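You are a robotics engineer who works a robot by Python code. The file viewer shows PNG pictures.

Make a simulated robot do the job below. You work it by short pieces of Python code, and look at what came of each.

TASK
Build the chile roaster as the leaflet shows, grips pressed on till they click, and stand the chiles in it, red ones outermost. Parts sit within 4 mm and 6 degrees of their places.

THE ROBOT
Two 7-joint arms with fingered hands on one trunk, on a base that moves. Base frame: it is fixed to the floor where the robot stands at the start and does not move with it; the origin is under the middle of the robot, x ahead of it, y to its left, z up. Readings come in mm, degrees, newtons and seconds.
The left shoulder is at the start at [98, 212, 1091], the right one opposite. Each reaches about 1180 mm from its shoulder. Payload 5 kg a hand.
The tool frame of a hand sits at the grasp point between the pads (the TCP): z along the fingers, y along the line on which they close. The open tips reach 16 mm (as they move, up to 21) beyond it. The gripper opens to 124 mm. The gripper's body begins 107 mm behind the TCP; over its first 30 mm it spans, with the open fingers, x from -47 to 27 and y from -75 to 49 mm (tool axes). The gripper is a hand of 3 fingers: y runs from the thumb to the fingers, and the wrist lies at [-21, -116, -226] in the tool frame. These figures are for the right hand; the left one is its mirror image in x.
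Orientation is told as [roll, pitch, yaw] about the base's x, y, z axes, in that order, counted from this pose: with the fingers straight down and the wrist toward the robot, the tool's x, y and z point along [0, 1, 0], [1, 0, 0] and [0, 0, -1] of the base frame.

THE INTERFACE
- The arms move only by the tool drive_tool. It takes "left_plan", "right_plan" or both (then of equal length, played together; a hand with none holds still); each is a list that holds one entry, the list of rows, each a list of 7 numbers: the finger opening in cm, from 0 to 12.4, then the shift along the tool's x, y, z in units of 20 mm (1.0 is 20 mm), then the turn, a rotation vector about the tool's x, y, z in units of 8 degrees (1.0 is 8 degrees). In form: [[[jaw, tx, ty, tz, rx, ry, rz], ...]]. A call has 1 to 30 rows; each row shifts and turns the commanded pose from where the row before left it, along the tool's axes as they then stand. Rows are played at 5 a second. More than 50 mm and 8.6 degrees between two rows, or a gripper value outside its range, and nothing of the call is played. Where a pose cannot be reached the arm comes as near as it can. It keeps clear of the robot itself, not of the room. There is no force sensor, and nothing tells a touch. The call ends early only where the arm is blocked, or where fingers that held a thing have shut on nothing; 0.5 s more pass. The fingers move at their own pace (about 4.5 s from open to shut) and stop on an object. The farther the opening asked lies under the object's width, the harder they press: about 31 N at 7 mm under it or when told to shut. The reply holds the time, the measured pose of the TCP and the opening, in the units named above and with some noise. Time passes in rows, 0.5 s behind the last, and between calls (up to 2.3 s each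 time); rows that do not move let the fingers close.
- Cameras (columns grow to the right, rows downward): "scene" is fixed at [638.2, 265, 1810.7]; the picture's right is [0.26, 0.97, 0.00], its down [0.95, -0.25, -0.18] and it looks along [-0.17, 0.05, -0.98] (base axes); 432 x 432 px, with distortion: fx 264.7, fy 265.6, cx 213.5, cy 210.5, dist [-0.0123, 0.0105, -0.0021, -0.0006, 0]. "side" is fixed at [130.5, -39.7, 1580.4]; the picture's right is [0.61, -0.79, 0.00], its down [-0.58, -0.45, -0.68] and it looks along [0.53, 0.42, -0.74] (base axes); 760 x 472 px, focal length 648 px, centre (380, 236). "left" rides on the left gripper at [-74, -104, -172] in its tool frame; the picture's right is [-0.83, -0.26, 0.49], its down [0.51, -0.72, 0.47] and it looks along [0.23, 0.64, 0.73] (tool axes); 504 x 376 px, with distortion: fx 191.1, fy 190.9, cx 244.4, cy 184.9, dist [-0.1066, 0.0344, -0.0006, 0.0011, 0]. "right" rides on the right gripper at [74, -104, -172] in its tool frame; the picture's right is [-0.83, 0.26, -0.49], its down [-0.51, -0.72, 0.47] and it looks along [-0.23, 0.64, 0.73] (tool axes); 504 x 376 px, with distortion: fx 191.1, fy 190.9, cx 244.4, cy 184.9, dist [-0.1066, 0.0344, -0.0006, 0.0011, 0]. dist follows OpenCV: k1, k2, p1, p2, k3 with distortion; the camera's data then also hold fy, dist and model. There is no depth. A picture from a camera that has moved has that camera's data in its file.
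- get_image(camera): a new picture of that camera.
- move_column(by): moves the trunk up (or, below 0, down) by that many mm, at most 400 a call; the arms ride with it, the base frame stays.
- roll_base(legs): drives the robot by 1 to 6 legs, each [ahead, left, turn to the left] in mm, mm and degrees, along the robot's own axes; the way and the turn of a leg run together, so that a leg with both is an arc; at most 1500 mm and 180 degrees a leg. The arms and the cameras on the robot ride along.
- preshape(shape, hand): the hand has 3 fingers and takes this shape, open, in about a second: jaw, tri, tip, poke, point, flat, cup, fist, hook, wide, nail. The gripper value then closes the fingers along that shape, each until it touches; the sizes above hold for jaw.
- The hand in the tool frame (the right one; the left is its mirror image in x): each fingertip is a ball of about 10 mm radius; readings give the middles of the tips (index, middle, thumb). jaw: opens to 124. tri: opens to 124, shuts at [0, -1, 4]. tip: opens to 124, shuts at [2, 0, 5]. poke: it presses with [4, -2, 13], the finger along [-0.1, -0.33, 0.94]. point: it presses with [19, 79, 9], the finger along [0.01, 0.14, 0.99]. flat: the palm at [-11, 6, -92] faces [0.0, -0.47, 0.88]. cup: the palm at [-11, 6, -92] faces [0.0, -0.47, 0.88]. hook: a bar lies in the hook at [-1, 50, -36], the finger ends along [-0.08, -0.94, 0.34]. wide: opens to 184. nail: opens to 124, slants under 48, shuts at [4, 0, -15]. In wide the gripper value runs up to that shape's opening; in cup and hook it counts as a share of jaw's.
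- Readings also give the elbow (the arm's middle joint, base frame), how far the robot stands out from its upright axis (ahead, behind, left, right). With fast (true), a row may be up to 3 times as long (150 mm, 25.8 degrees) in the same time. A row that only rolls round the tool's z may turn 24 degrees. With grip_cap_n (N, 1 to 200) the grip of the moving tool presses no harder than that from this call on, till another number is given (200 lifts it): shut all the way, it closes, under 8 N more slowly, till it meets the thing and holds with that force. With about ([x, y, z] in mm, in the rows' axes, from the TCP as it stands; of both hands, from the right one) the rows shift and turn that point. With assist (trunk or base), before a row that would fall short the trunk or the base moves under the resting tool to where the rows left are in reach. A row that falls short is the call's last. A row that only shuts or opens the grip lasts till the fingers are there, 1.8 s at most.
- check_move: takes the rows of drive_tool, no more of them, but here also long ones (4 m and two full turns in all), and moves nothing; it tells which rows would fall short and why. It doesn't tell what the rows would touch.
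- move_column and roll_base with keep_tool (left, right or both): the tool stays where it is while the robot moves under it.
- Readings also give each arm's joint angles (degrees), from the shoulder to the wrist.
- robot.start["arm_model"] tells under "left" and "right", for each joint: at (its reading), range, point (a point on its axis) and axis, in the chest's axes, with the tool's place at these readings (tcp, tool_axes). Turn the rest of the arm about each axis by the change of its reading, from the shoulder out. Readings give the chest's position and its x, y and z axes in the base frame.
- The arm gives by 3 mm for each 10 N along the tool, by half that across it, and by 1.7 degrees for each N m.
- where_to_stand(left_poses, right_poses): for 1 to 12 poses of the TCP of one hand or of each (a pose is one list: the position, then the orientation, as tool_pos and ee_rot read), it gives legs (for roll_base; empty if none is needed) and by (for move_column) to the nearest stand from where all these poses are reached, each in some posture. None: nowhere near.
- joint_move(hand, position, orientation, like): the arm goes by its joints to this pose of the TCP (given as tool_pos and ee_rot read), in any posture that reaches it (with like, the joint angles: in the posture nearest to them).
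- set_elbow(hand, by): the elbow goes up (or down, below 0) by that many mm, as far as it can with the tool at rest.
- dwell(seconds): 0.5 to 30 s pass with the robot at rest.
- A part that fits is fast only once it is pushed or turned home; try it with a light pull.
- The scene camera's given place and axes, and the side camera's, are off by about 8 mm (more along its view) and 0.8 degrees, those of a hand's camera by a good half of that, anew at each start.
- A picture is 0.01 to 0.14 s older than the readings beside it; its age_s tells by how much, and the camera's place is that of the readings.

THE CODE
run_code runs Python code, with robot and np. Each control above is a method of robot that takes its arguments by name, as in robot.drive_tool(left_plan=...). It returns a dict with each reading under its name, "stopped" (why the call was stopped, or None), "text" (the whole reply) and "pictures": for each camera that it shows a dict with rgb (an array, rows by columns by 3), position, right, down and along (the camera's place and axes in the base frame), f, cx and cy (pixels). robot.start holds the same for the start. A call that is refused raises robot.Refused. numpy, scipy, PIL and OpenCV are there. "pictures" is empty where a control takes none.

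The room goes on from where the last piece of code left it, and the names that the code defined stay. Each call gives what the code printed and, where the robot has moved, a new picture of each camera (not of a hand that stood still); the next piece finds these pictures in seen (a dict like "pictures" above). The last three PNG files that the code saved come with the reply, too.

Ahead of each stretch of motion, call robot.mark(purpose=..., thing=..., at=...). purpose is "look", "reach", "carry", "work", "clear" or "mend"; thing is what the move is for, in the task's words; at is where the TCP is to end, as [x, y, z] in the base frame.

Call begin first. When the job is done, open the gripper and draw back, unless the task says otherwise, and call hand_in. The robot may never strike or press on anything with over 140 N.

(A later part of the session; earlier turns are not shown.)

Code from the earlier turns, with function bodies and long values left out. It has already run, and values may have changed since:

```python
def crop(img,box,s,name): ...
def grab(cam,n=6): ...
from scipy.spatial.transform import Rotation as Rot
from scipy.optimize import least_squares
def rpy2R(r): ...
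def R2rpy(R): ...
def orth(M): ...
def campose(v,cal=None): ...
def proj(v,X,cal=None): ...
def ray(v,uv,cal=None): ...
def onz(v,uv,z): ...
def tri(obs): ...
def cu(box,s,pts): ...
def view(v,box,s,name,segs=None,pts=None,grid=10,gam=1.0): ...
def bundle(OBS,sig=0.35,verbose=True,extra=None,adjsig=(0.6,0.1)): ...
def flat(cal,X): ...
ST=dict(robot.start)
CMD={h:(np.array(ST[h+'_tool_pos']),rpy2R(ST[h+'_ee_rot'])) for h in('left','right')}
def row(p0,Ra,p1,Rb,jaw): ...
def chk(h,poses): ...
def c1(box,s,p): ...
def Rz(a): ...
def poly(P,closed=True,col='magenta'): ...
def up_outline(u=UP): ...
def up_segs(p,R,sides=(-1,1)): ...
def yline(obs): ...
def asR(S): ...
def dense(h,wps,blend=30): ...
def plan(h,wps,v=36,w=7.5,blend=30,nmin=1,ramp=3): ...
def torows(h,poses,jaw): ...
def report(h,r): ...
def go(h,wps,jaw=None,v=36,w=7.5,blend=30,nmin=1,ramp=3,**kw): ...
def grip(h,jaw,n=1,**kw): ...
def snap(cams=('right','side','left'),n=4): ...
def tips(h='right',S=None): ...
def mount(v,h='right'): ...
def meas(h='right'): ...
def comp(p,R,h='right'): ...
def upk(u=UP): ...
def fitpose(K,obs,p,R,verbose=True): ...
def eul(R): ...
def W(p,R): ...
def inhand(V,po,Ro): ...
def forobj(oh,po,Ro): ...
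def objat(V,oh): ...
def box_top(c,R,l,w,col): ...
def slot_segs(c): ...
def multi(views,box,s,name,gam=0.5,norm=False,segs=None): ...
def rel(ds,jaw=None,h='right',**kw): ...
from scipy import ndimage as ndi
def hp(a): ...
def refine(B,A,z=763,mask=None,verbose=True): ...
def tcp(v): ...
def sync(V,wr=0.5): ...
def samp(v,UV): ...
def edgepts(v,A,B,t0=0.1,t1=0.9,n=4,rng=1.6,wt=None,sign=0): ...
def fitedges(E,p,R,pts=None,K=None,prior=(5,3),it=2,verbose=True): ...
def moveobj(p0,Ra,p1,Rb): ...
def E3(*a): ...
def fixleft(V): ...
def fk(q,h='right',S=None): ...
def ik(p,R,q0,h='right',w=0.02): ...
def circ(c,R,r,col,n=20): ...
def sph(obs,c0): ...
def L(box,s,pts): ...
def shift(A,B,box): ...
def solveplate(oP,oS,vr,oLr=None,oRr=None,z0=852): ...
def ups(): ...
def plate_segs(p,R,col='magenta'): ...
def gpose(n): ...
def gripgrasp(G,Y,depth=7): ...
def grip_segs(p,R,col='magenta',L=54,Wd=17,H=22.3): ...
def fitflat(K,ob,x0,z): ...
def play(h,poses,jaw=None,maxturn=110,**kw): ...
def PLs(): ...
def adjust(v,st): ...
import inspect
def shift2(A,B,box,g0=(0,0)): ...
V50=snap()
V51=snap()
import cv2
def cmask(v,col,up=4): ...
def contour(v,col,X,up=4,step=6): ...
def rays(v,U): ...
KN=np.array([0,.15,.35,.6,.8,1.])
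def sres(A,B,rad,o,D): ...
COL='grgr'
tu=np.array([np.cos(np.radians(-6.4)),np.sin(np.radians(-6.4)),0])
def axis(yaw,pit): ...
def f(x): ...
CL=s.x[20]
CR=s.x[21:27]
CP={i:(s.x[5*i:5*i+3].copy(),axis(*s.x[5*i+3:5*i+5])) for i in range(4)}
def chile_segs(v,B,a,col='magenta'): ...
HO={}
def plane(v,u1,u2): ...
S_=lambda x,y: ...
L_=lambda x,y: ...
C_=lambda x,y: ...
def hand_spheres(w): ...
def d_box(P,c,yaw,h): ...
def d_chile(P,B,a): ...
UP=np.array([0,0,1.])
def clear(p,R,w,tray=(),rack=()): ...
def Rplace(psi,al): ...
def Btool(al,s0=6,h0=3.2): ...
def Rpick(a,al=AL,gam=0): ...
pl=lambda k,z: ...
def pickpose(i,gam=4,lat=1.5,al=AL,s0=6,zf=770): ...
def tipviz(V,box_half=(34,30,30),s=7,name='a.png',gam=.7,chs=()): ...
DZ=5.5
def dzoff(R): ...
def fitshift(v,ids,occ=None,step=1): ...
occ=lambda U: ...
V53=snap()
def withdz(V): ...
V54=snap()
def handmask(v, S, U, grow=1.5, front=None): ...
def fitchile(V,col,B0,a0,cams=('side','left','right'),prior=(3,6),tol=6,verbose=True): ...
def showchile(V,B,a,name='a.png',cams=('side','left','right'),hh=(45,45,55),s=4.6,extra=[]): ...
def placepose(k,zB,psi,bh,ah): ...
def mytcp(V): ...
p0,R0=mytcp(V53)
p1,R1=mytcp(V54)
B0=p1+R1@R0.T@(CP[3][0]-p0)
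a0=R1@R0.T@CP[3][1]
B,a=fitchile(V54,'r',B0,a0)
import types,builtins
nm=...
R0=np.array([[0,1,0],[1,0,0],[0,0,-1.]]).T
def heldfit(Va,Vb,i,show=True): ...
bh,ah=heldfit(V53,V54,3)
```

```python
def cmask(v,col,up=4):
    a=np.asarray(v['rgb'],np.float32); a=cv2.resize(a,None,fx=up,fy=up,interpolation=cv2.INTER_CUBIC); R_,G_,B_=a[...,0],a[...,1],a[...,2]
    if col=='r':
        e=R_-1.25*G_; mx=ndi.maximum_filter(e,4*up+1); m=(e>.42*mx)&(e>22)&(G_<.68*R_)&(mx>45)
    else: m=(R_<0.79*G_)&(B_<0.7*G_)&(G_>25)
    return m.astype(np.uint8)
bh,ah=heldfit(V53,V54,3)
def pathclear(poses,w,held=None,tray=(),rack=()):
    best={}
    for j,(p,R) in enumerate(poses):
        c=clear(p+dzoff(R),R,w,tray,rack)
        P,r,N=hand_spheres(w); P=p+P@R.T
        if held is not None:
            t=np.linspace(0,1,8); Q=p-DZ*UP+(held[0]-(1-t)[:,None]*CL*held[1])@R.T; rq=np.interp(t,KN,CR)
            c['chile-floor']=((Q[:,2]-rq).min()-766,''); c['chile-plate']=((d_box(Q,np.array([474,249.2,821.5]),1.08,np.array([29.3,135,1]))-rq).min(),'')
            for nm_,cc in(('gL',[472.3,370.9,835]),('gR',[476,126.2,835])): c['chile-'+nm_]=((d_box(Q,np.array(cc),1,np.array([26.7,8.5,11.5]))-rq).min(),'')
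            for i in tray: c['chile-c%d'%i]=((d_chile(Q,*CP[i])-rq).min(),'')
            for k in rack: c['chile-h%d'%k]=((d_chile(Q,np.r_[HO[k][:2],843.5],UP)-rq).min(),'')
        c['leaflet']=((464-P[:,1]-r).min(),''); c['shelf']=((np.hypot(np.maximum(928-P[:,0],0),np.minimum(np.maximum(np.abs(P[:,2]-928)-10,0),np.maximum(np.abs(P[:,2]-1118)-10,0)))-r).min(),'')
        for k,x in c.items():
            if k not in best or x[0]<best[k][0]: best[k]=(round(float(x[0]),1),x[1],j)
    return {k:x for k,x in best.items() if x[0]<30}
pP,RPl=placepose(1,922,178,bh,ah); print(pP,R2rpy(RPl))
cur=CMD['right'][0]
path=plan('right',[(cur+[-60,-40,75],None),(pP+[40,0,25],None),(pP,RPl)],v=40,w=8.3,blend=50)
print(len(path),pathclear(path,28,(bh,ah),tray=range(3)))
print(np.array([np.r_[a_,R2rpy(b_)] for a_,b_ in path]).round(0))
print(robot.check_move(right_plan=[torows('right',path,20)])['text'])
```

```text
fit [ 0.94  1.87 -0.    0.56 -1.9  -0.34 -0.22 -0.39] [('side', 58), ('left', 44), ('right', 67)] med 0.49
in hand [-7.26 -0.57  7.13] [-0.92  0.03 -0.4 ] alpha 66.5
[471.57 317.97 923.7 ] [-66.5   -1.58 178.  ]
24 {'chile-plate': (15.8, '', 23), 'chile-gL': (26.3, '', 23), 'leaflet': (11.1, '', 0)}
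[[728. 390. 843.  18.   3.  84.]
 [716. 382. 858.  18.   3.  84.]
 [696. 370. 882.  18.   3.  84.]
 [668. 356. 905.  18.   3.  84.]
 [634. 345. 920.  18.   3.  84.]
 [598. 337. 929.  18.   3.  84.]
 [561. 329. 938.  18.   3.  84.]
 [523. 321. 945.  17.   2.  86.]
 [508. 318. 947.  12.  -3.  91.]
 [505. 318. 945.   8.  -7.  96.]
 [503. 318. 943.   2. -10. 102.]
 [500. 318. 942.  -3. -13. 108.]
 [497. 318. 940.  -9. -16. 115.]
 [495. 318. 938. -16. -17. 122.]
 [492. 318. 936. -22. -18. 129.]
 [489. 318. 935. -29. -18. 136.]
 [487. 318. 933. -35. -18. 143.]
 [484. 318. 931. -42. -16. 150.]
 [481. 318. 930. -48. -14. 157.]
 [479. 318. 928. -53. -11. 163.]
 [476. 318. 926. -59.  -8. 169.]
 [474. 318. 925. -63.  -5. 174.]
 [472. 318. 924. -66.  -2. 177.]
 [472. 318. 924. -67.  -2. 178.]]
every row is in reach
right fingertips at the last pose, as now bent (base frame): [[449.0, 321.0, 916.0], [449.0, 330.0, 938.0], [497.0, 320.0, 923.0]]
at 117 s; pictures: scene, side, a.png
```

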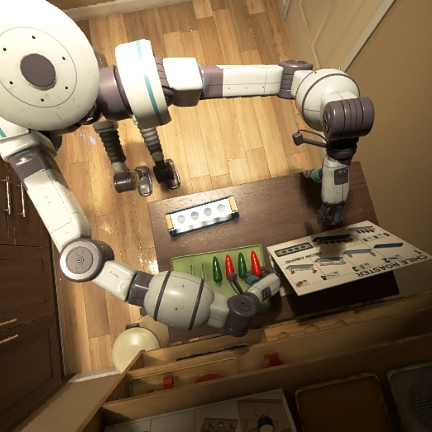

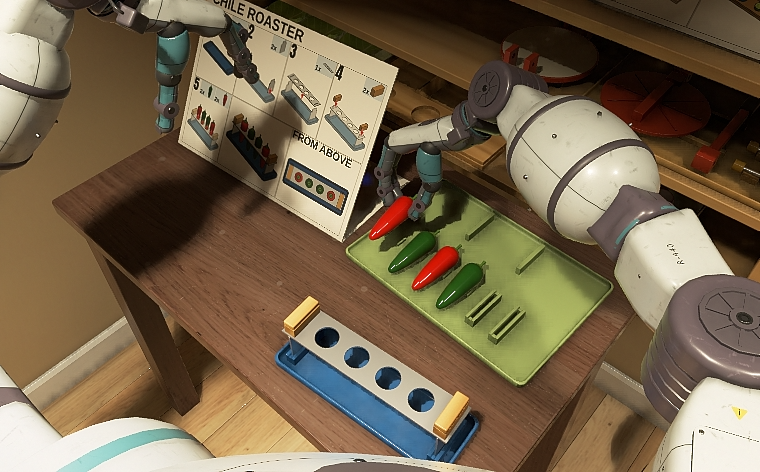

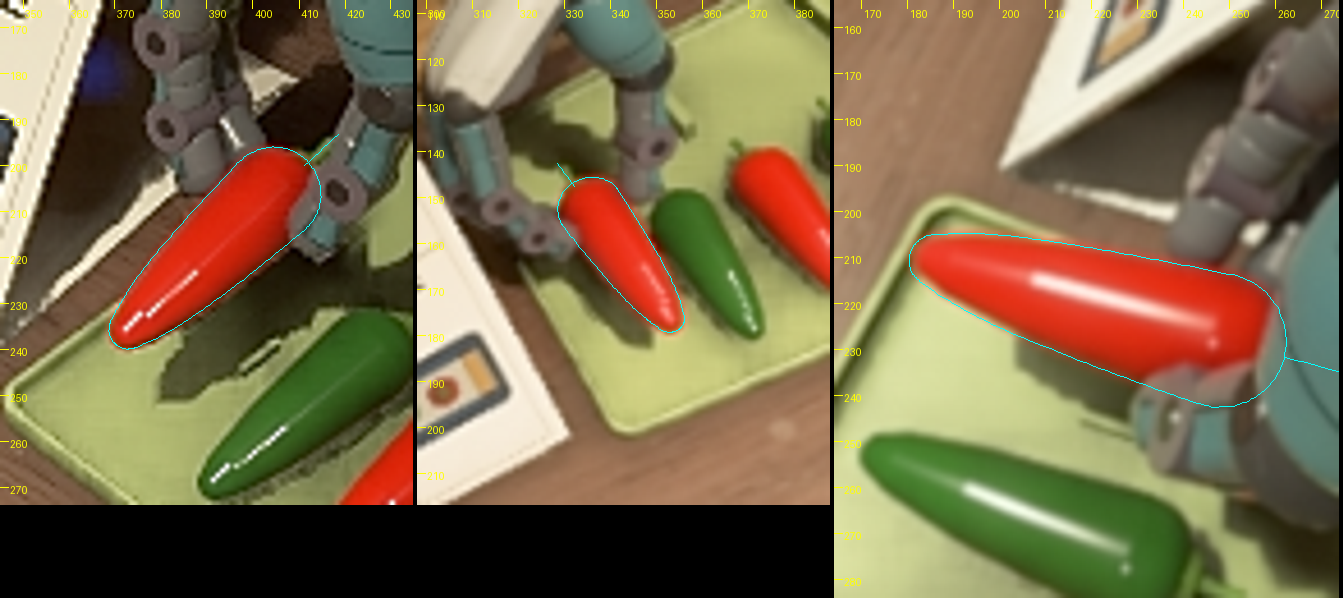

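```python
def arc(pe,Re,c1,c2,win=(.05,.92),v=40,w=8.3,ramp=2.5,start=None):
    ps,Rs=start or CMD['right']; u=np.linspace(0,1,300)[:,None]; pe=np.array(pe,float)
    X=(1-u)**3*ps+3*(1-u)**2*u*(ps+c1)+3*(1-u)*u**2*(pe+c2)+u**3*pe
    g=np.clip((u[:,0]-win[0])/(win[1]-win[0]),0,1); g=ndi.gaussian_filter1d(g,6,mode='nearest'); g=(g-g[0])/(g[-1]-g[0])
    rv=Rot.from_matrix(Re@Rs.T).as_rotvec(); ang=np.degrees(np.linalg.norm(rv))
    c=np.r_[0,np.cumsum(np.maximum(np.linalg.norm(np.diff(X,axis=0),axis=1)/v,np.diff(g)*ang/w)+1e-9)]
    n=1
    while True:
        k=np.arange(n); prof=np.minimum(1,np.minimum(k+.6,n-k-.4)/ramp)
        if prof.sum()>=c[-1]: break
        n+=1
    uu=np.cumsum(prof)/prof.sum()*c[-1]
    return [(np.array([np.interp(a,c,X[:,k]) for k in range(3)]),Rot.from_rotvec(rv*np.interp(a,c,g)).as_matrix()@Rs) for a in uu]
pP,RPl=placepose(1,917,178,bh,ah)
path=arc(pP,RPl,np.array([-50,-45,85]),np.array([70,0,45]))
print(len(path),pathclear(path,28,(bh,ah),tray=range(3)))
print(np.array([np.r_[a_,R2rpy(b_)] for a_,b_ in path]).round(0))
print(robot.check_move(right_plan=[torows('right',path,20)])['text'])
```

```text
18 {'chile-plate': (10.8, '', 17), 'chile-gL': (25.3, '', 17), 'leaflet': (11.9, '', 0)}
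[[728. 390. 844.  18.   3.  84.]
 [718. 382. 857.  15.   0.  87.]
 [706. 375. 870.  11.  -4.  92.]
 [693. 368. 882.   6.  -8.  98.]
 [678. 362. 893.   1. -11. 104.]
 [663. 356. 903.  -5. -14. 110.]
 [647. 350. 912. -11. -16. 117.]
 [630. 345. 919. -17. -18. 123.]
 [613. 340. 926. -24. -18. 130.]
 [595. 335. 930. -30. -18. 138.]
 [578. 331. 934. -36. -17. 145.]
 [561. 328. 936. -43. -16. 151.]
 [544. 325. 937. -49. -14. 158.]
 [527. 322. 936. -54. -11. 164.]
 [511. 320. 934. -59.  -8. 170.]
 [496. 319. 930. -64.  -4. 175.]
 [480. 318. 923. -66.  -2. 178.]
 [472. 318. 919. -67.  -2. 178.]]
every row is in reach
right fingertips at the last pose, as now bent (base frame): [[449.0, 321.0, 911.0], [449.0, 330.0, 933.0], [497.0, 321.0, 918.0]]
at 117 s; pictures: scene, side
```

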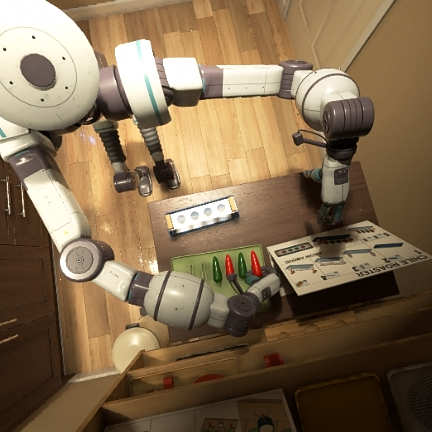

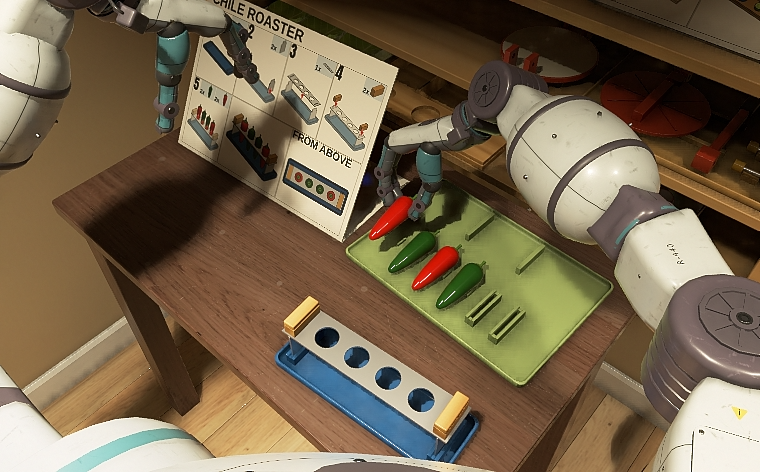

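```python
robot.mark(purpose='carry',thing='red chile',at=[471.6,318,849])
r=play('right',path,20,maxturn=135)
V55=snap(); fixleft(V55); withdz(V55); V55['scene']=grab('scene',2); print(ST['right_fingertips'],ST['right_joint angles'],ST['right_elbow'])
def overfit(V,col,b_,a_,k,cams=('side','right','left')):
    pb,Rb=mytcp(V); B,a=fitchile(V,col,pb+Rb@b_,Rb@a_,cams=cams)
    showchile(V,B,a,cams=('side','right'),hh=(50,60),s=6,extra=circ(HO[k],np.eye(3),16.75,'magenta'))
    print('B',B,'a',a,'B-hole',(B-HO[k])[:2],'tip-hole',B-83.5*a-HO[k],'in hand',Rb.T@(B-pb),Rb.T@a); return B,a
B,a=overfit(V55,'r',bh,ah,1,cams=('side','right'))
```

```text
t 120.8 stopped None pos [472.1 318.7 919.8] rot [-66.9, -1.7, 178.0] open 28.5 | err [0.53 0.73 1.1 ] [ 0.4   0.1  -0.01]
[[7.6, 21.2, 4.1], [-15.6, 24.1, 4.8], [0.4, -25.3, 3.9]] [97.4, 14.3, -68.1, 109.6, 117.5, -56.4, -122.9] [520.9, -298.0, 877.2]
fit [-1.54 -0.88  1.51 -1.66  2.84  0.18 -0.25] [('side', 23), ('right', 54)] med 0.41
B [470.82 326.54 919.3 ] a [ 0.03 -0.06  1.  ] B-hole [-1.75 -0.82] tip-hole [-3.93  4.11 13.48] in hand [-8.24  0.98  5.7 ] [-0.9   0.   -0.45]
at 121 s; pictures: scene, right, side, a.png
```

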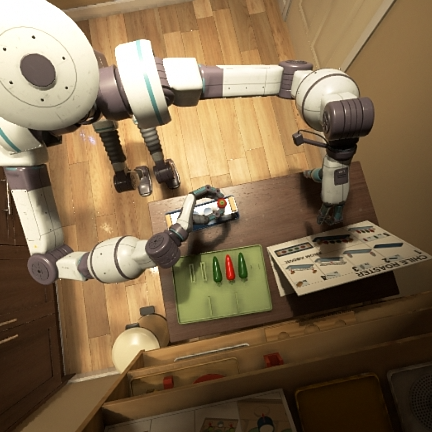

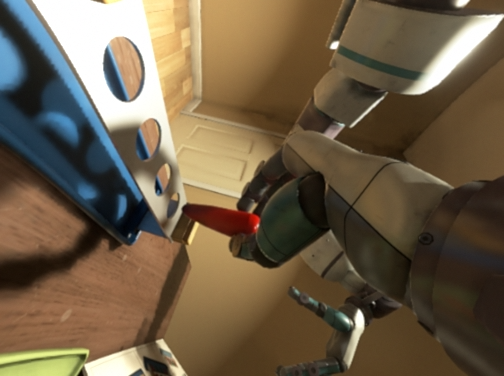

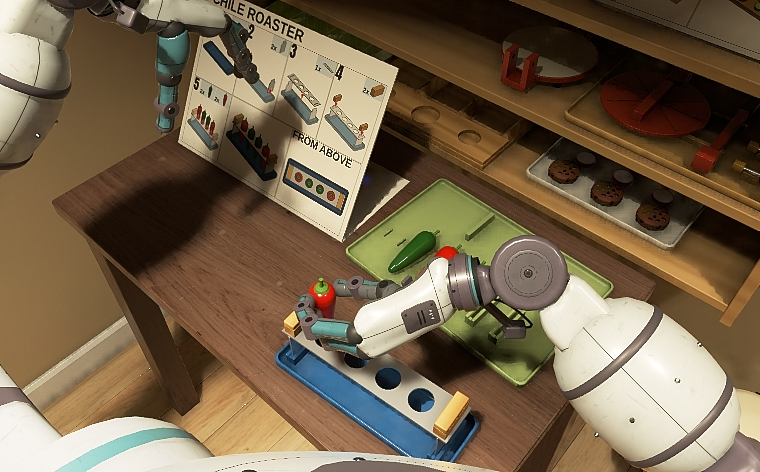

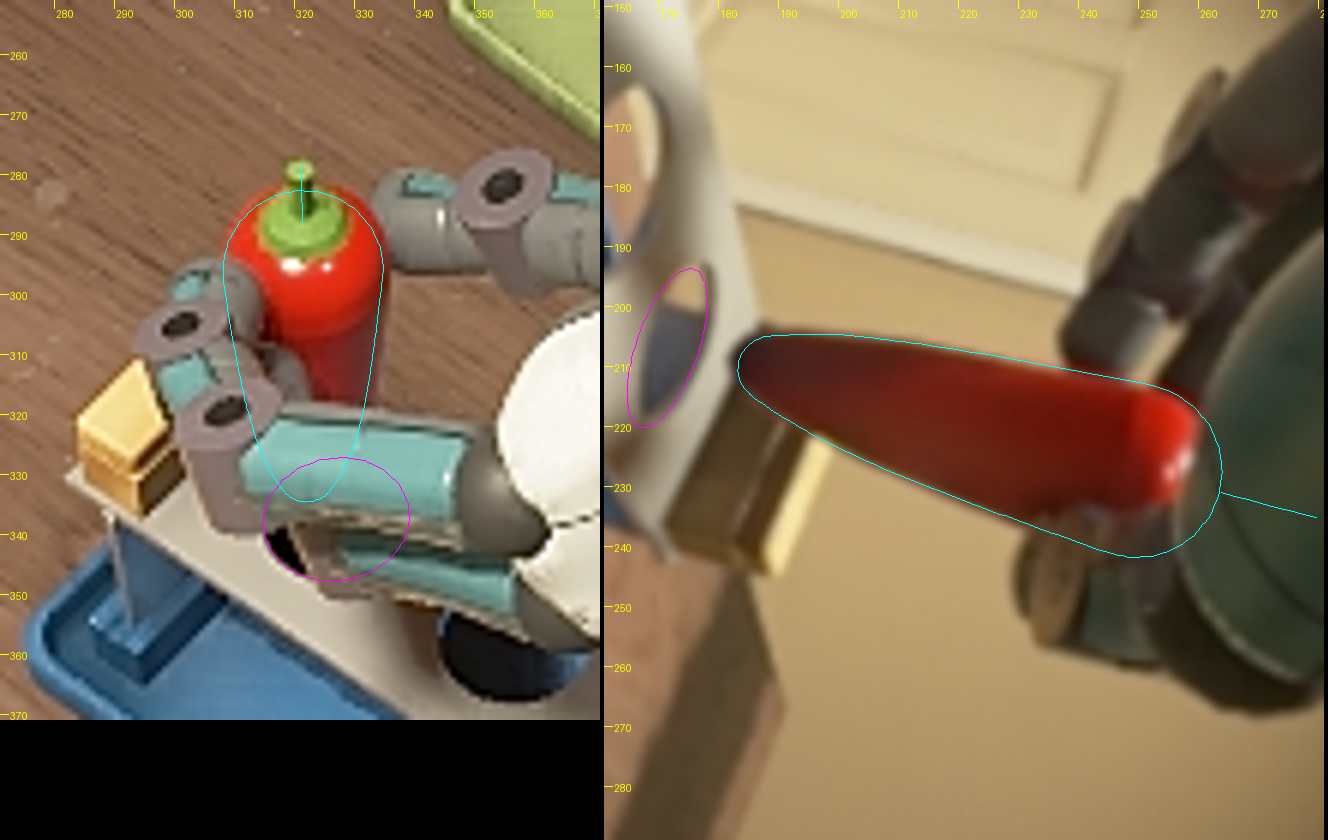

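```python
pb,Rb=mytcp(V55); B,a=pb+Rb@bh,Rb@ah; print(B-HO[1],a)
showchile(V55,B,a,cams=('side','left','right'),hh=(40,55,55),s=4.7,extra=circ(HO[1],np.eye(3),16.75,'magenta'))
view(V55['scene'],(205,188,240,222),20,'b.png',segs=chile_segs(V55['scene'],B,a,'cyan'),gam=1.2)
view(V55['left'],(420,160,504,260),9,'c.png',segs=chile_segs(V55['left'],B,a,'cyan')+circ(HO[1],np.eye(3),16.75,'magenta'),gam=.8)
```

```text
[-0.21  0.05 95.3 ] [ 0.   -0.01  1.  ]
at 121 s; pictures: a.png, b.png, c.png
```

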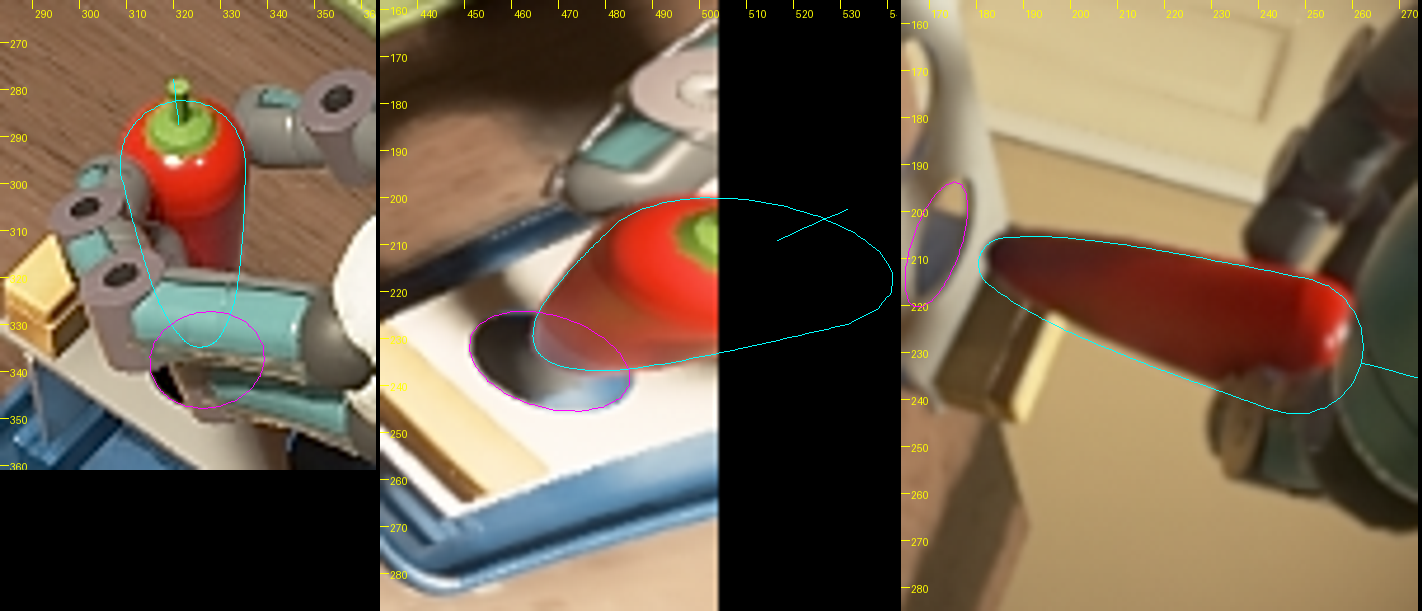

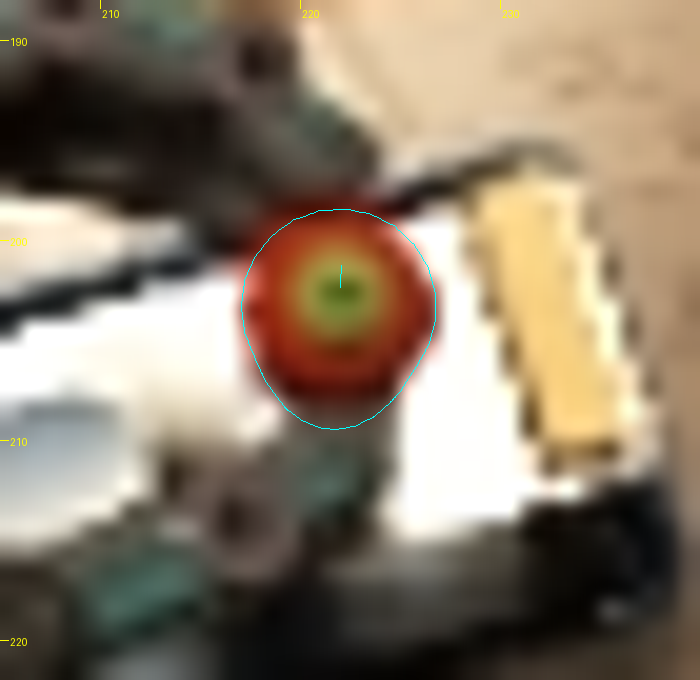

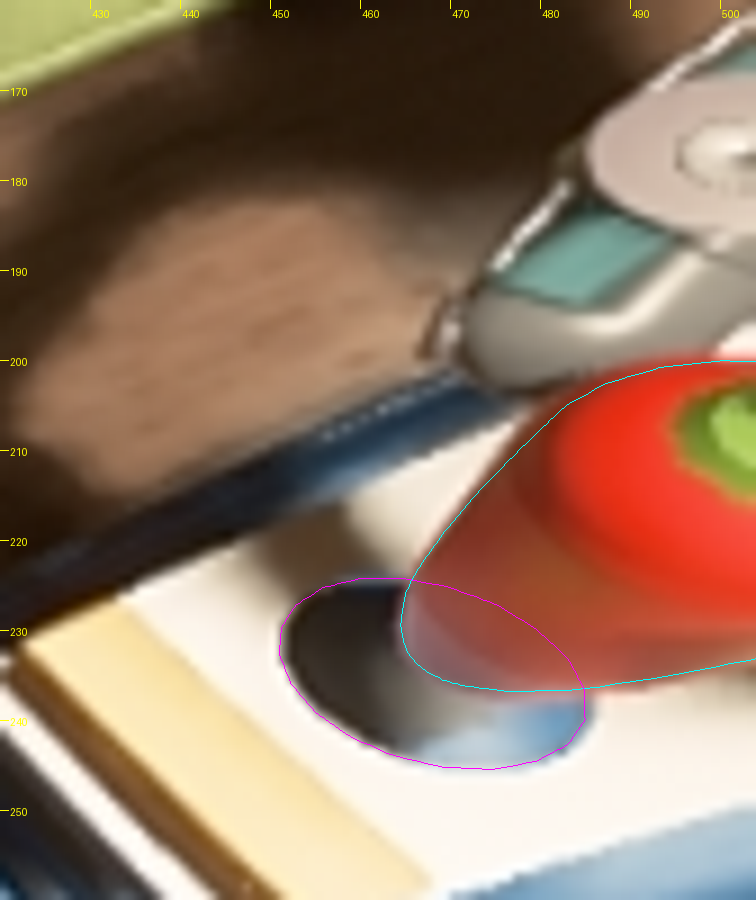

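```python
r=rel([[.3,0,-8],[.6,0,-24],[.7,0,-42],[.7,0,-56],[.7,0,-65],[.7,0,-70],[.7,0,-72.5]])
V56=snap(); fixleft(V56); withdz(V56); print(ST['right_fingertips'],tips()[:,2]-DZ)
pb,Rb=mytcp(V56); B,a=pb+Rb@bh,Rb@ah; print(B-HO[1],a)
showchile(V56,B,a,cams=('side','left','right'),hh=(40,45,60),s=4.7,extra=circ(HO[1],np.eye(3),16.75,'magenta')+circ(np.r_[HO[1][:2],760],np.eye(3),6,'yellow'))
print('frame',shift(V51['side'],V56['side'],(428,415,455,447)))
```

```text
t 122.6 stopped None pos [472.4 318.9 848. ] rot [-66.8, -1.9, 177.9] open 28.6 | err [0.13 0.93 1.8 ] [ 0.31  0.31 -0.11]
[[7.6, 21.2, 4.1], [-15.6, 24.1, 4.8], [0.5, -24.6, 3.2]] [834.61 855.74 839.97]
[ 0.87  0.32 22.62] [ 0.   -0.01  1.  ]
frame [-0.74 -0.6 ]
at 123 s; pictures: scene, right, side, a.png
```

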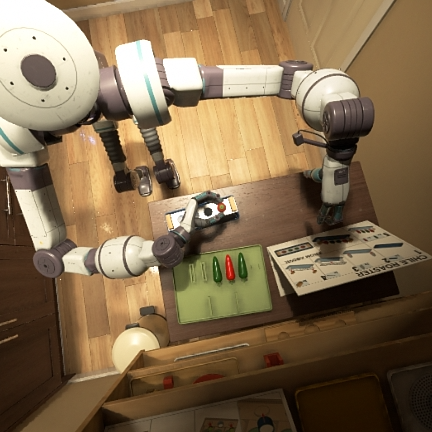

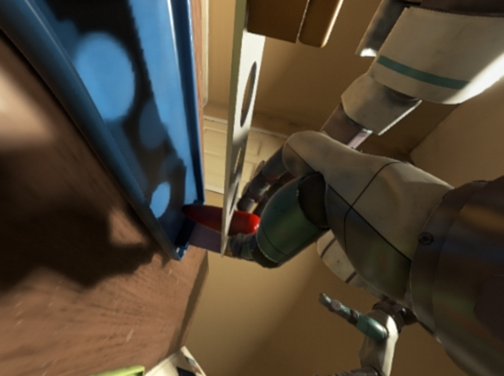

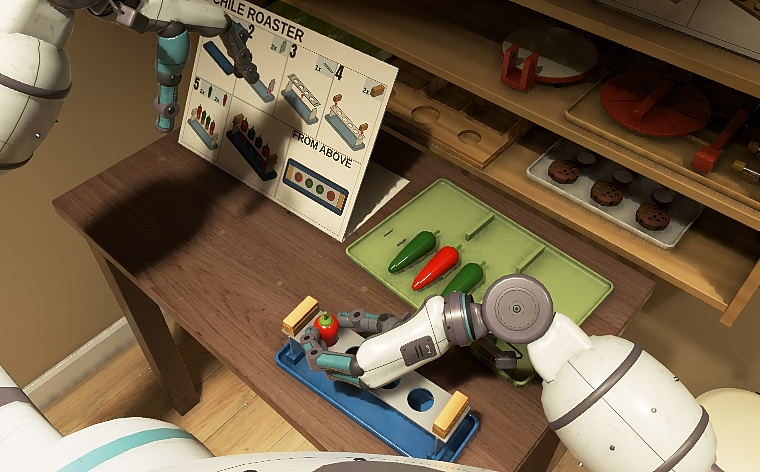

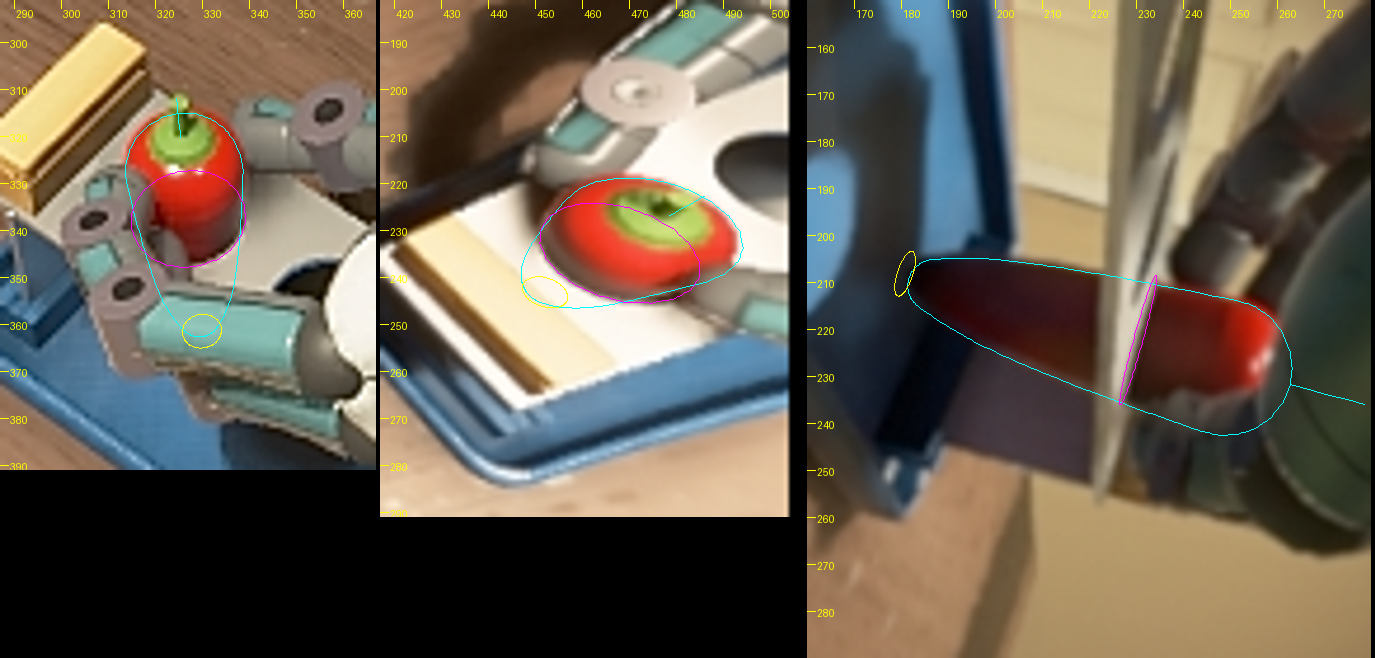

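```python
robot.mark(purpose='clear',thing='red chile',at=[472,300,895])
r=rel([[-.3,-1.1,-.5],[-.3,-1.2,-.8],[-.3,-1.2,-.8],[-.3,-1.2,-.8]],jaw=[20,30,37,44])
r=rel([[0,-1,3],[0,-5,13],[0,-12,30],[0,-18,46]],jaw=44)
V57=snap(); fixleft(V57); withdz(V57); V57['scene']=grab('scene',2)
B,a=np.r_[HO[1][:2],843.5],UP
showchile(V57,B,a,cams=('side','left','right'),hh=(40,45,60),s=4.7,extra=circ(HO[1],np.eye(3),16.75,'magenta')+circ(np.r_[HO[1][:2],760],np.eye(3),6,'yellow'))
print('frame',shift(V51['side'],V57['side'],(428,415,455,447)),'pan',shift(V51['side'],V57['side'],(340,400,400,440)))
```

```text
t 124.7 stopped None pos [472.7 318.3 846.1] rot [-66.8, -1.9, 177.9] open 42.3 | err [0.73 1.53 0.7 ] [ 0.31  0.31 -0.11]
t 125.9 stopped None pos [470.5 298.7 892.7] rot [-66.7, -1.7, 177.9] open 43.2 | err [-1.47 -0.07  1.3 ] [ 0.2   0.11 -0.11]
frame [-0.15 -0.15] pan [-0.  0.]
at 126 s; pictures: scene, right, side, a.png
```

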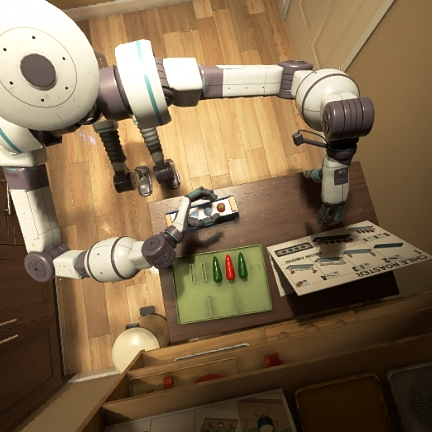

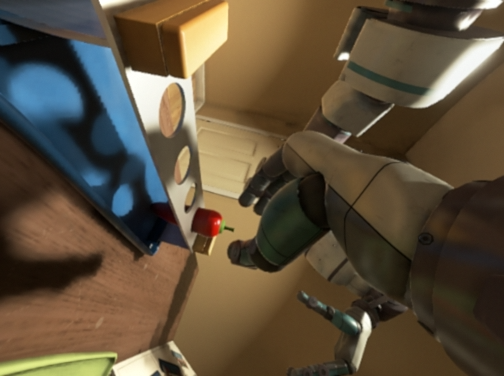

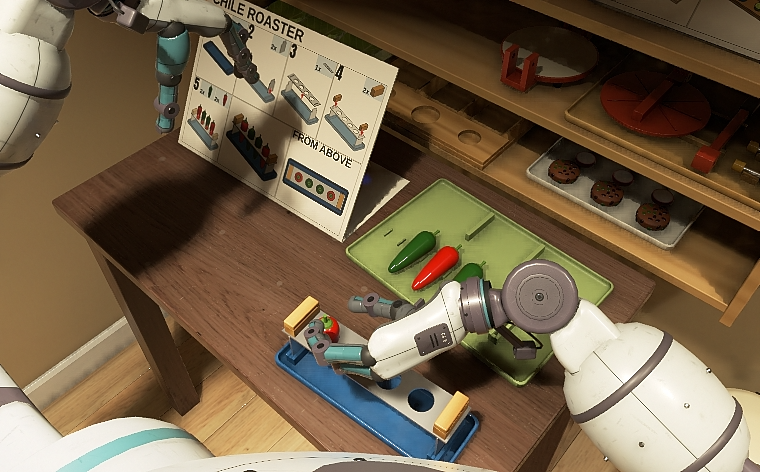

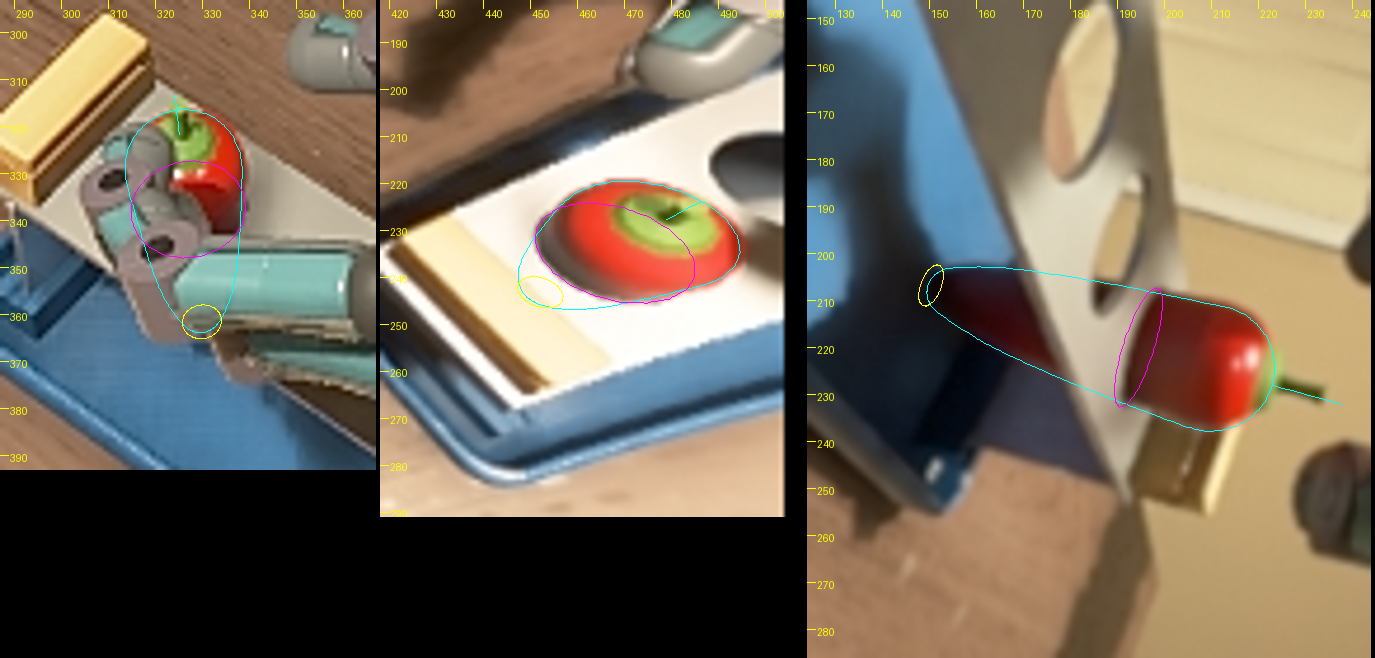

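```python
def refit_tray(i,v,vref=None):
    # planar refit from the fixed side camera, as a change against a reference picture
    def one(v):
        B0,a0=CP0[i]; y0=np.degrees(np.arctan2(a0[1],a0[0])); U=contour(v,COL[i],B0-30*a0); o,D=rays(v,U)
        def ps(x): return B0+[x[0],x[1],0],axis(y0+x[2],5.1)
        s=least_squares(lambda x:sres(ps(x)[0]-CL*ps(x)[1],ps(x)[0],CR+x[3],o,D),np.zeros(4),loss='soft_l1',f_scale=.3); return s.x,y0
    x,y0=one(v); xr,_=one(vref or V50['side']); d=x-xr; print(i,'moved',d)
    CP[i]=(CP0[i][0]+[d[0],d[1],0],axis(y0+d[2],5.1))
CP0=dict(CP)
for i in(2,1): refit_tray(i,V57['side'])
refit_tray(0,V54['side'])
view(V54['right'],(110,220,270,376),6,'a.png',gam=.8,segs=sum([chile_segs(V54['right'],*CP[i]) for i in range(3)],[]))
multi([V50['side'],V57['side']],(380,220,470,295),8,'b.png',gam=.8,segs=[[],sum([chile_segs(V57['side'],*CP[i]) for i in range(1,3)],[])])
for al,zf,gam in[(66,772,3),(62,771,3),(62,771,5),(58,770,3),(58,770,5)]:
    pG,RG=pickpose(2,gam=gam,lat=0.8,al=al,s0=6,zf=zf); b_=RG.T@(CP[2][0]-pG)-[0,0,DZ]; b_[1]=-.7; a_=RG.T@CP[2][1]
    print(al,gam,clear(pG+RG[:,1]*2,RG,36,tray=range(3)),b_)
    for k,rk in[(2,(1,)),(4,(1,2)),(3,(1,2,4))]:
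        pq,Rq=placepose(k,844.5,179,b_,a_); print('    ',k,clear(pq+dzoff(Rq),Rq,30,rack=rk))
```

```text
2 moved [-0.43 -2.78 -2.92  0.08]
1 moved [0.28 0.19 0.05 0.06]
0 moved [-0.05  0.3   0.3  -0.02]
66 3 {'floor': (2.8, 'md'), 'c1': (-3.3, 'th'), 'c2': (-0.8, 'th')} [-7.03 -0.7   4.19]
     2 {'plate': (-1.2, 'ix'), 'gR': (19.0, 'p1')}
     4 {'plate': (-1.2, 'ix'), 'gR': (-0.5, 'th')}
     3 {'plate': (-1.2, 'ix'), 'gR': (6.1, 'th'), 'h4': (11.8, 'th')}
62 3 {'floor': (1.8, 'md'), 'c1': (-3.5, 'th'), 'c2': (-0.8, 'th')} [-7.1  -0.7   3.71]
     2 {'plate': (-1.0, 'ix')}
     4 {'plate': (-1.0, 'ix'), 'gR': (0.5, 'th')}
     3 {'plate': (-1.0, 'ix'), 'gR': (11.6, 'th'), 'h4': (12.9, 'th')}
62 5 {'floor': (1.7, 'md'), 'c1': (-2.1, 'th'), 'c2': (-0.5, 'th')} [-7.46 -0.7   4.55]
     2 {'plate': (-0.9, 'ix')}
     4 {'plate': (-0.9, 'ix'), 'gR': (0.1, 'th')}
     3 {'plate': (-0.9, 'ix'), 'gR': (11.6, 'th'), 'h4': (12.7, 'th')}
58 3 {'floor': (0.8, 'md'), 'c1': (-3.7, 'th'), 'c2': (-0.8, 'th')} [-7.12 -0.7   3.18]
     2 {'plate': (-0.8, 'ix')}
     4 {'plate': (-0.8, 'ix'), 'gR': (1.7, 'th')}
     3 {'plate': (-0.8, 'ix'), 'gR': (17.1, 'th'), 'h4': (14.1, 'th')}
58 5 {'floor': (0.7, 'md'), 'c1': (-2.3, 'th'), 'c2': (-0.6, 'th')} [-7.53 -0.7   4.  ]
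     2 {'plate': (-0.7, 'ix')}
     4 {'plate': (-0.7, 'ix'), 'gR': (1.4, 'th')}
     3 {'plate': (-0.7, 'ix'), 'gR': (17.1, 'th'), 'h4': (13.8, 'th')}
at 126 s; pictures: a.png, b.png
```

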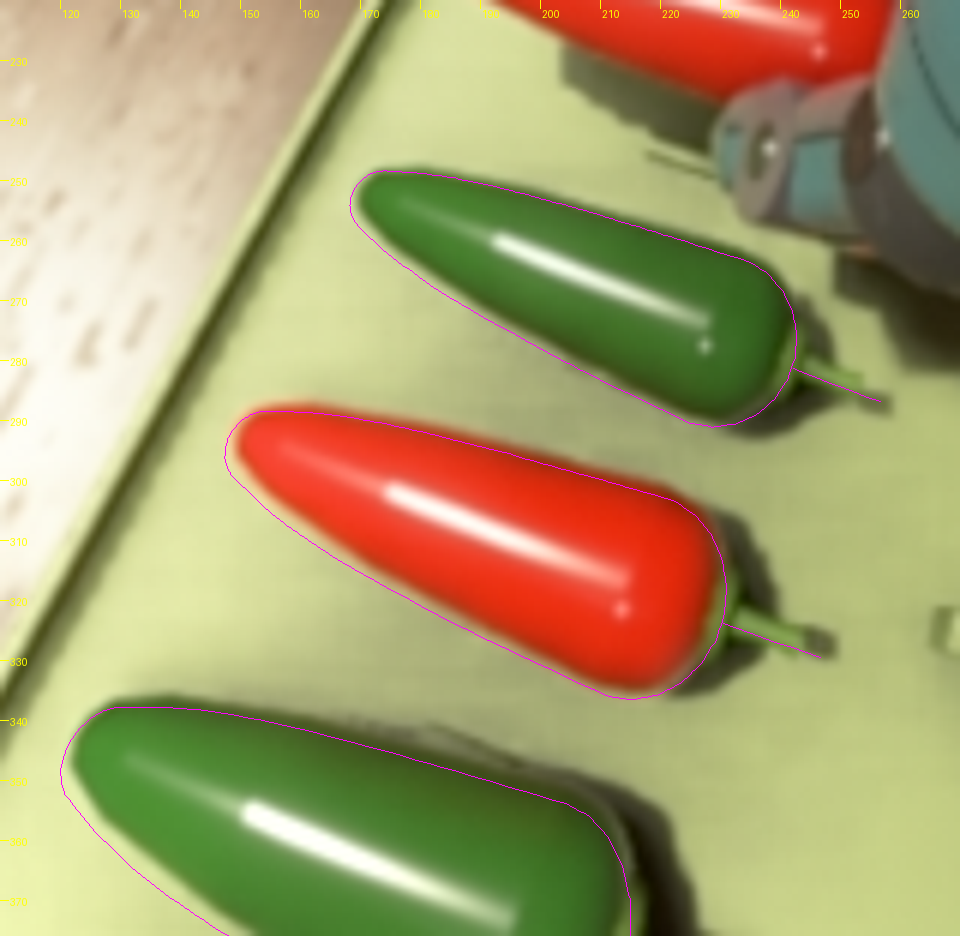

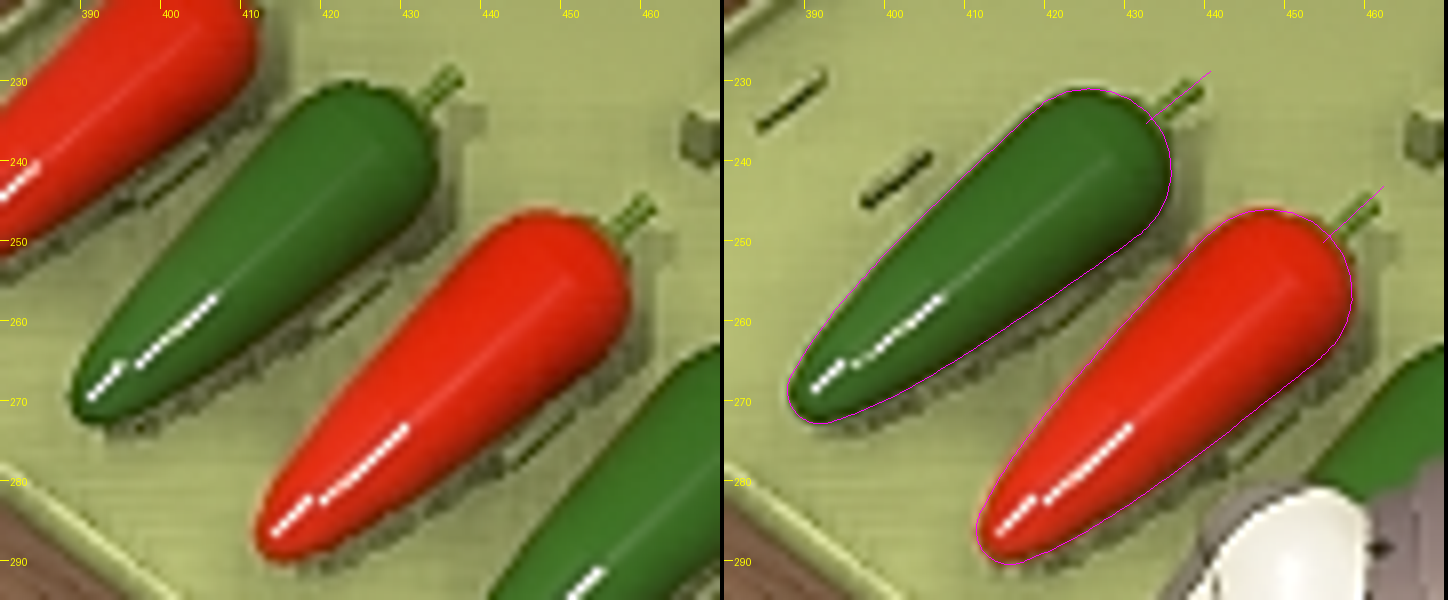

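```python
CPm=dict(CP); CP[2]=(CP0[2][0]+[-.2,-.3,0],axis(-6.6,5.1))
pG,RG=pickpose(2,gam=3,lat=1.3,al=62,s0=5,zf=771); CP[2]=CPm[2]
pG=pG-dzoff(RG); pre=pG+RG[:,1]*2+[0,0,24]
path=arc(pre,RG,np.array([50,-10,50]),np.array([-25,-5,70]),win=(.04,.85),v=44)
print(len(path),pathclear(path,40,tray=range(3),rack=(1,)))
robot.mark(purpose='reach',thing='green chile',at=[float(x) for x in pG])
r=play('right',path,37,maxturn=135)
V58=snap(); fixleft(V58); v=withdz(V58)
occ=lambda U:(U[:,0]>226)&(U[:,1]>232)&(U[:,1]<272)|(U[:,0]>251)&(U[:,1]<272)
def handpos(V,ids):
    v=withdz(V); x=fitshift(v,ids,occ); v['adj'][:3]+=x; p,R=tcp(v); p=p-dzoff(R); c=V['right']['CMD']['right'][0]
    print('camera says TCP-cmd',p-c,' readings',np.array(V['right']['ST']['right_tool_pos'])-c); return p-c
e=handpos(V58,[2,1,0])
def tipviz(V,box_half=(34,30,30),s=7,name='a.png',gam=.7,chs=()):
    S=V['right']['ST']; T=tips('right',S)-DZ*UP
    vs=[V['side'],V['left'],V['right']]; bxs=[]; sg=[]
    for v,hh in zip(vs,box_half):
        u=proj(v,T.mean(0))[0].astype(int); bxs.append((u[0]-hh,u[1]-hh-8,u[0]+hh,u[1]+hh+8)); o=campose(v)[0]; g=[]
        for c in T:
            d=(c-o)/np.linalg.norm(c-o); e=np.cross(d,UP); e/=np.linalg.norm(e); g+=circ(c,np.c_[e,np.cross(d,e),d],9.7,'cyan')
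        for B,a in chs: g+=chile_segs(v,B,a)
        sg.append(g)
    multi(vs,bxs,s,name,gam=gam,segs=sg)
tipviz(V58,chs=[CP[2],CP[1]]); print(ST['right_fingertips'],ST['right_joint angles'],ST['right_elbow'])
```

```text
18 {'h1': (19.5, 'ix', 2), 'c1': (11.6, 'th', 17), 'c2': (11.3, 'th', 17)}
t 130.0 stopped None pos [730.1 351.5 814. ] rot [23.1, 2.7, 83.2] open 37.4 | err [-0.15 -0.74  1.92] [0.31 0.17 0.06]
cam shift [-0.07 -0.94 -0.83 -0.98 -0.83] rms 0.27 sd [0.19 0.06 0.28 0.06 0.08]
camera says TCP-cmd [-0.07  0.31  0.51]  readings [-0.15 -0.74  1.92]
[[8.1, 28.6, 5.3], [-15.2, 27.6, 3.6], [-0.1, -28.8, 4.3]] [121.1, -6.0, -91.9, 52.9, 122.3, -63.8, -25.4] [568.0, -125.0, 1050.4]
at 130 s; pictures: scene, right, side, a.png
```

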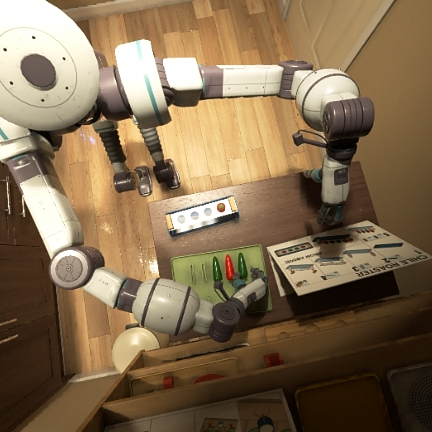

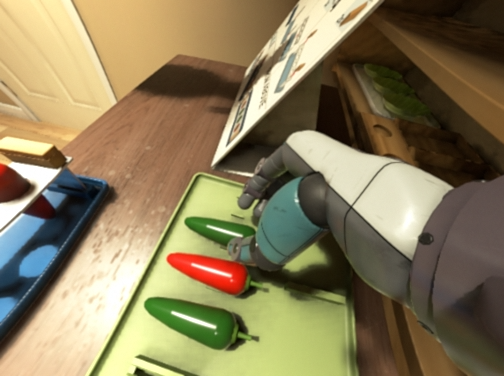

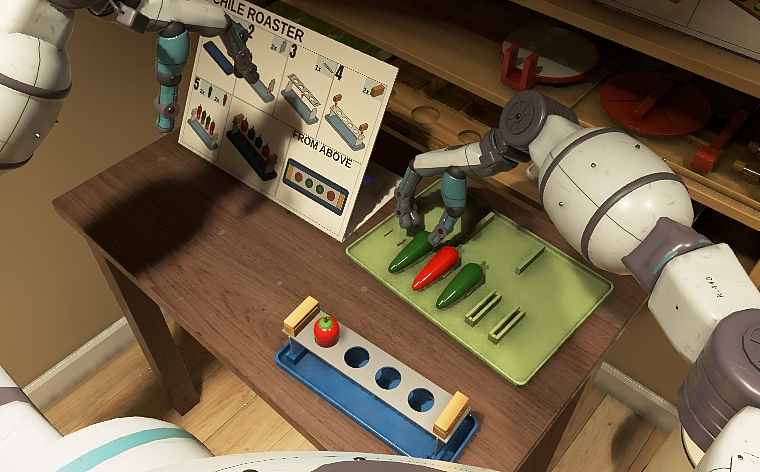

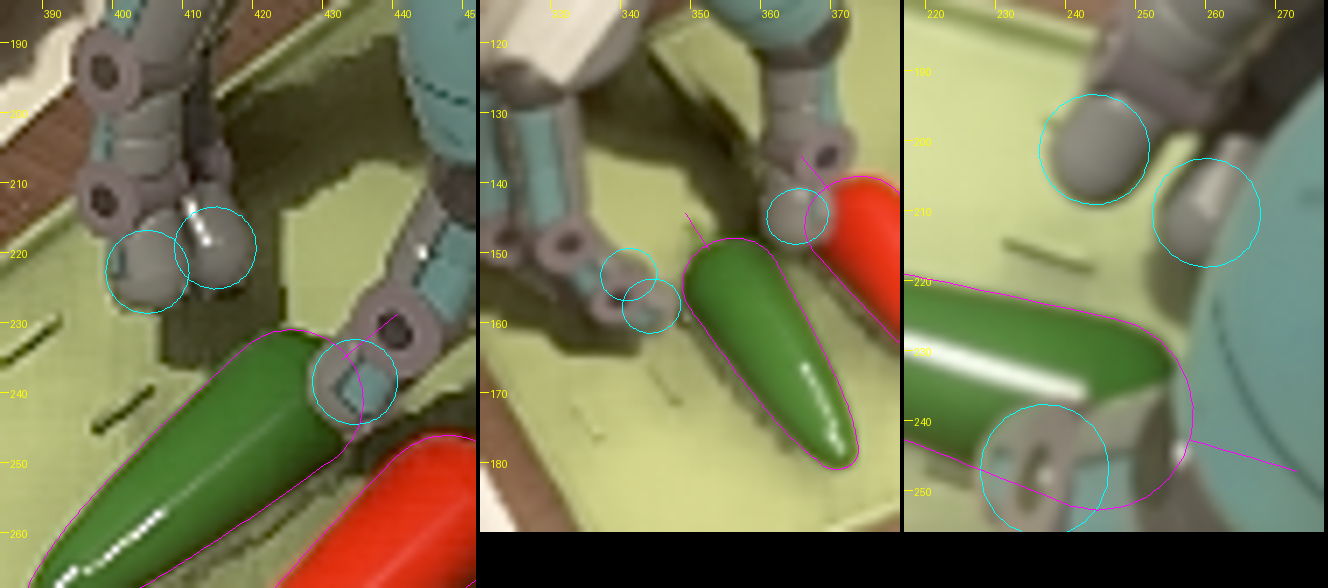

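```python
y_=RG[:,1]; l_=np.cross(UP,tu)
d_mid=((CP[2][0]+CP[1][0])/2-tips()[2])@l_; print('thumb to mid-gap',d_mid)
off=np.array([0,0.3,-1.2])
ps=[pG+off+y_*2+l_*d_mid*.5+UP*20,pG+off+y_*2+l_*d_mid+UP*12,pG+off+y_*2+l_*d_mid+UP*6.5,pG+off+y_*2+l_*(d_mid+1.8)+UP*3.5,pG+off+y_*2.5+UP*1,pG+off+y_*1+UP*0]
r=play('right',[(q,RG) for q in ps],[37,37,37,37,37,34],grip_cap_n=10)
r=play('right',[(pG+off,RG)]*3,[20,20,20],grip_cap_n=10)
V59=snap(); fixleft(V59); v=withdz(V59)
print(ST['right_fingertips'])
multi([v,V59['side']],[(150,170,290,290),(375,195,475,295)],6,'a.png',gam=.8,segs=[sum([chile_segs(w,*CP[i]) for i in (1,2)],[]) for w in (v,V59['side'])])
```

```text
thumb to mid-gap -1.092193025075135
t 131.6 stopped None pos [732.7 352.8 788.6] rot [23.0, 2.7, 83.1] open 35.0 | err [2.57 1.25 1.67] [ 0.3   0.07 -0.04]
t 132.4 stopped None pos [732.5 352.4 788.9] rot [23.1, 2.6, 83.1] open 29.3 | err [2.49 1.84 1.92] [ 0.41  0.16 -0.04]
[[8.9, 24.5, 4.8], [-15.6, 26.0, 5.5], [0.3, -23.8, 3.3]]
at 132 s; pictures: scene, right, side, a.png
```

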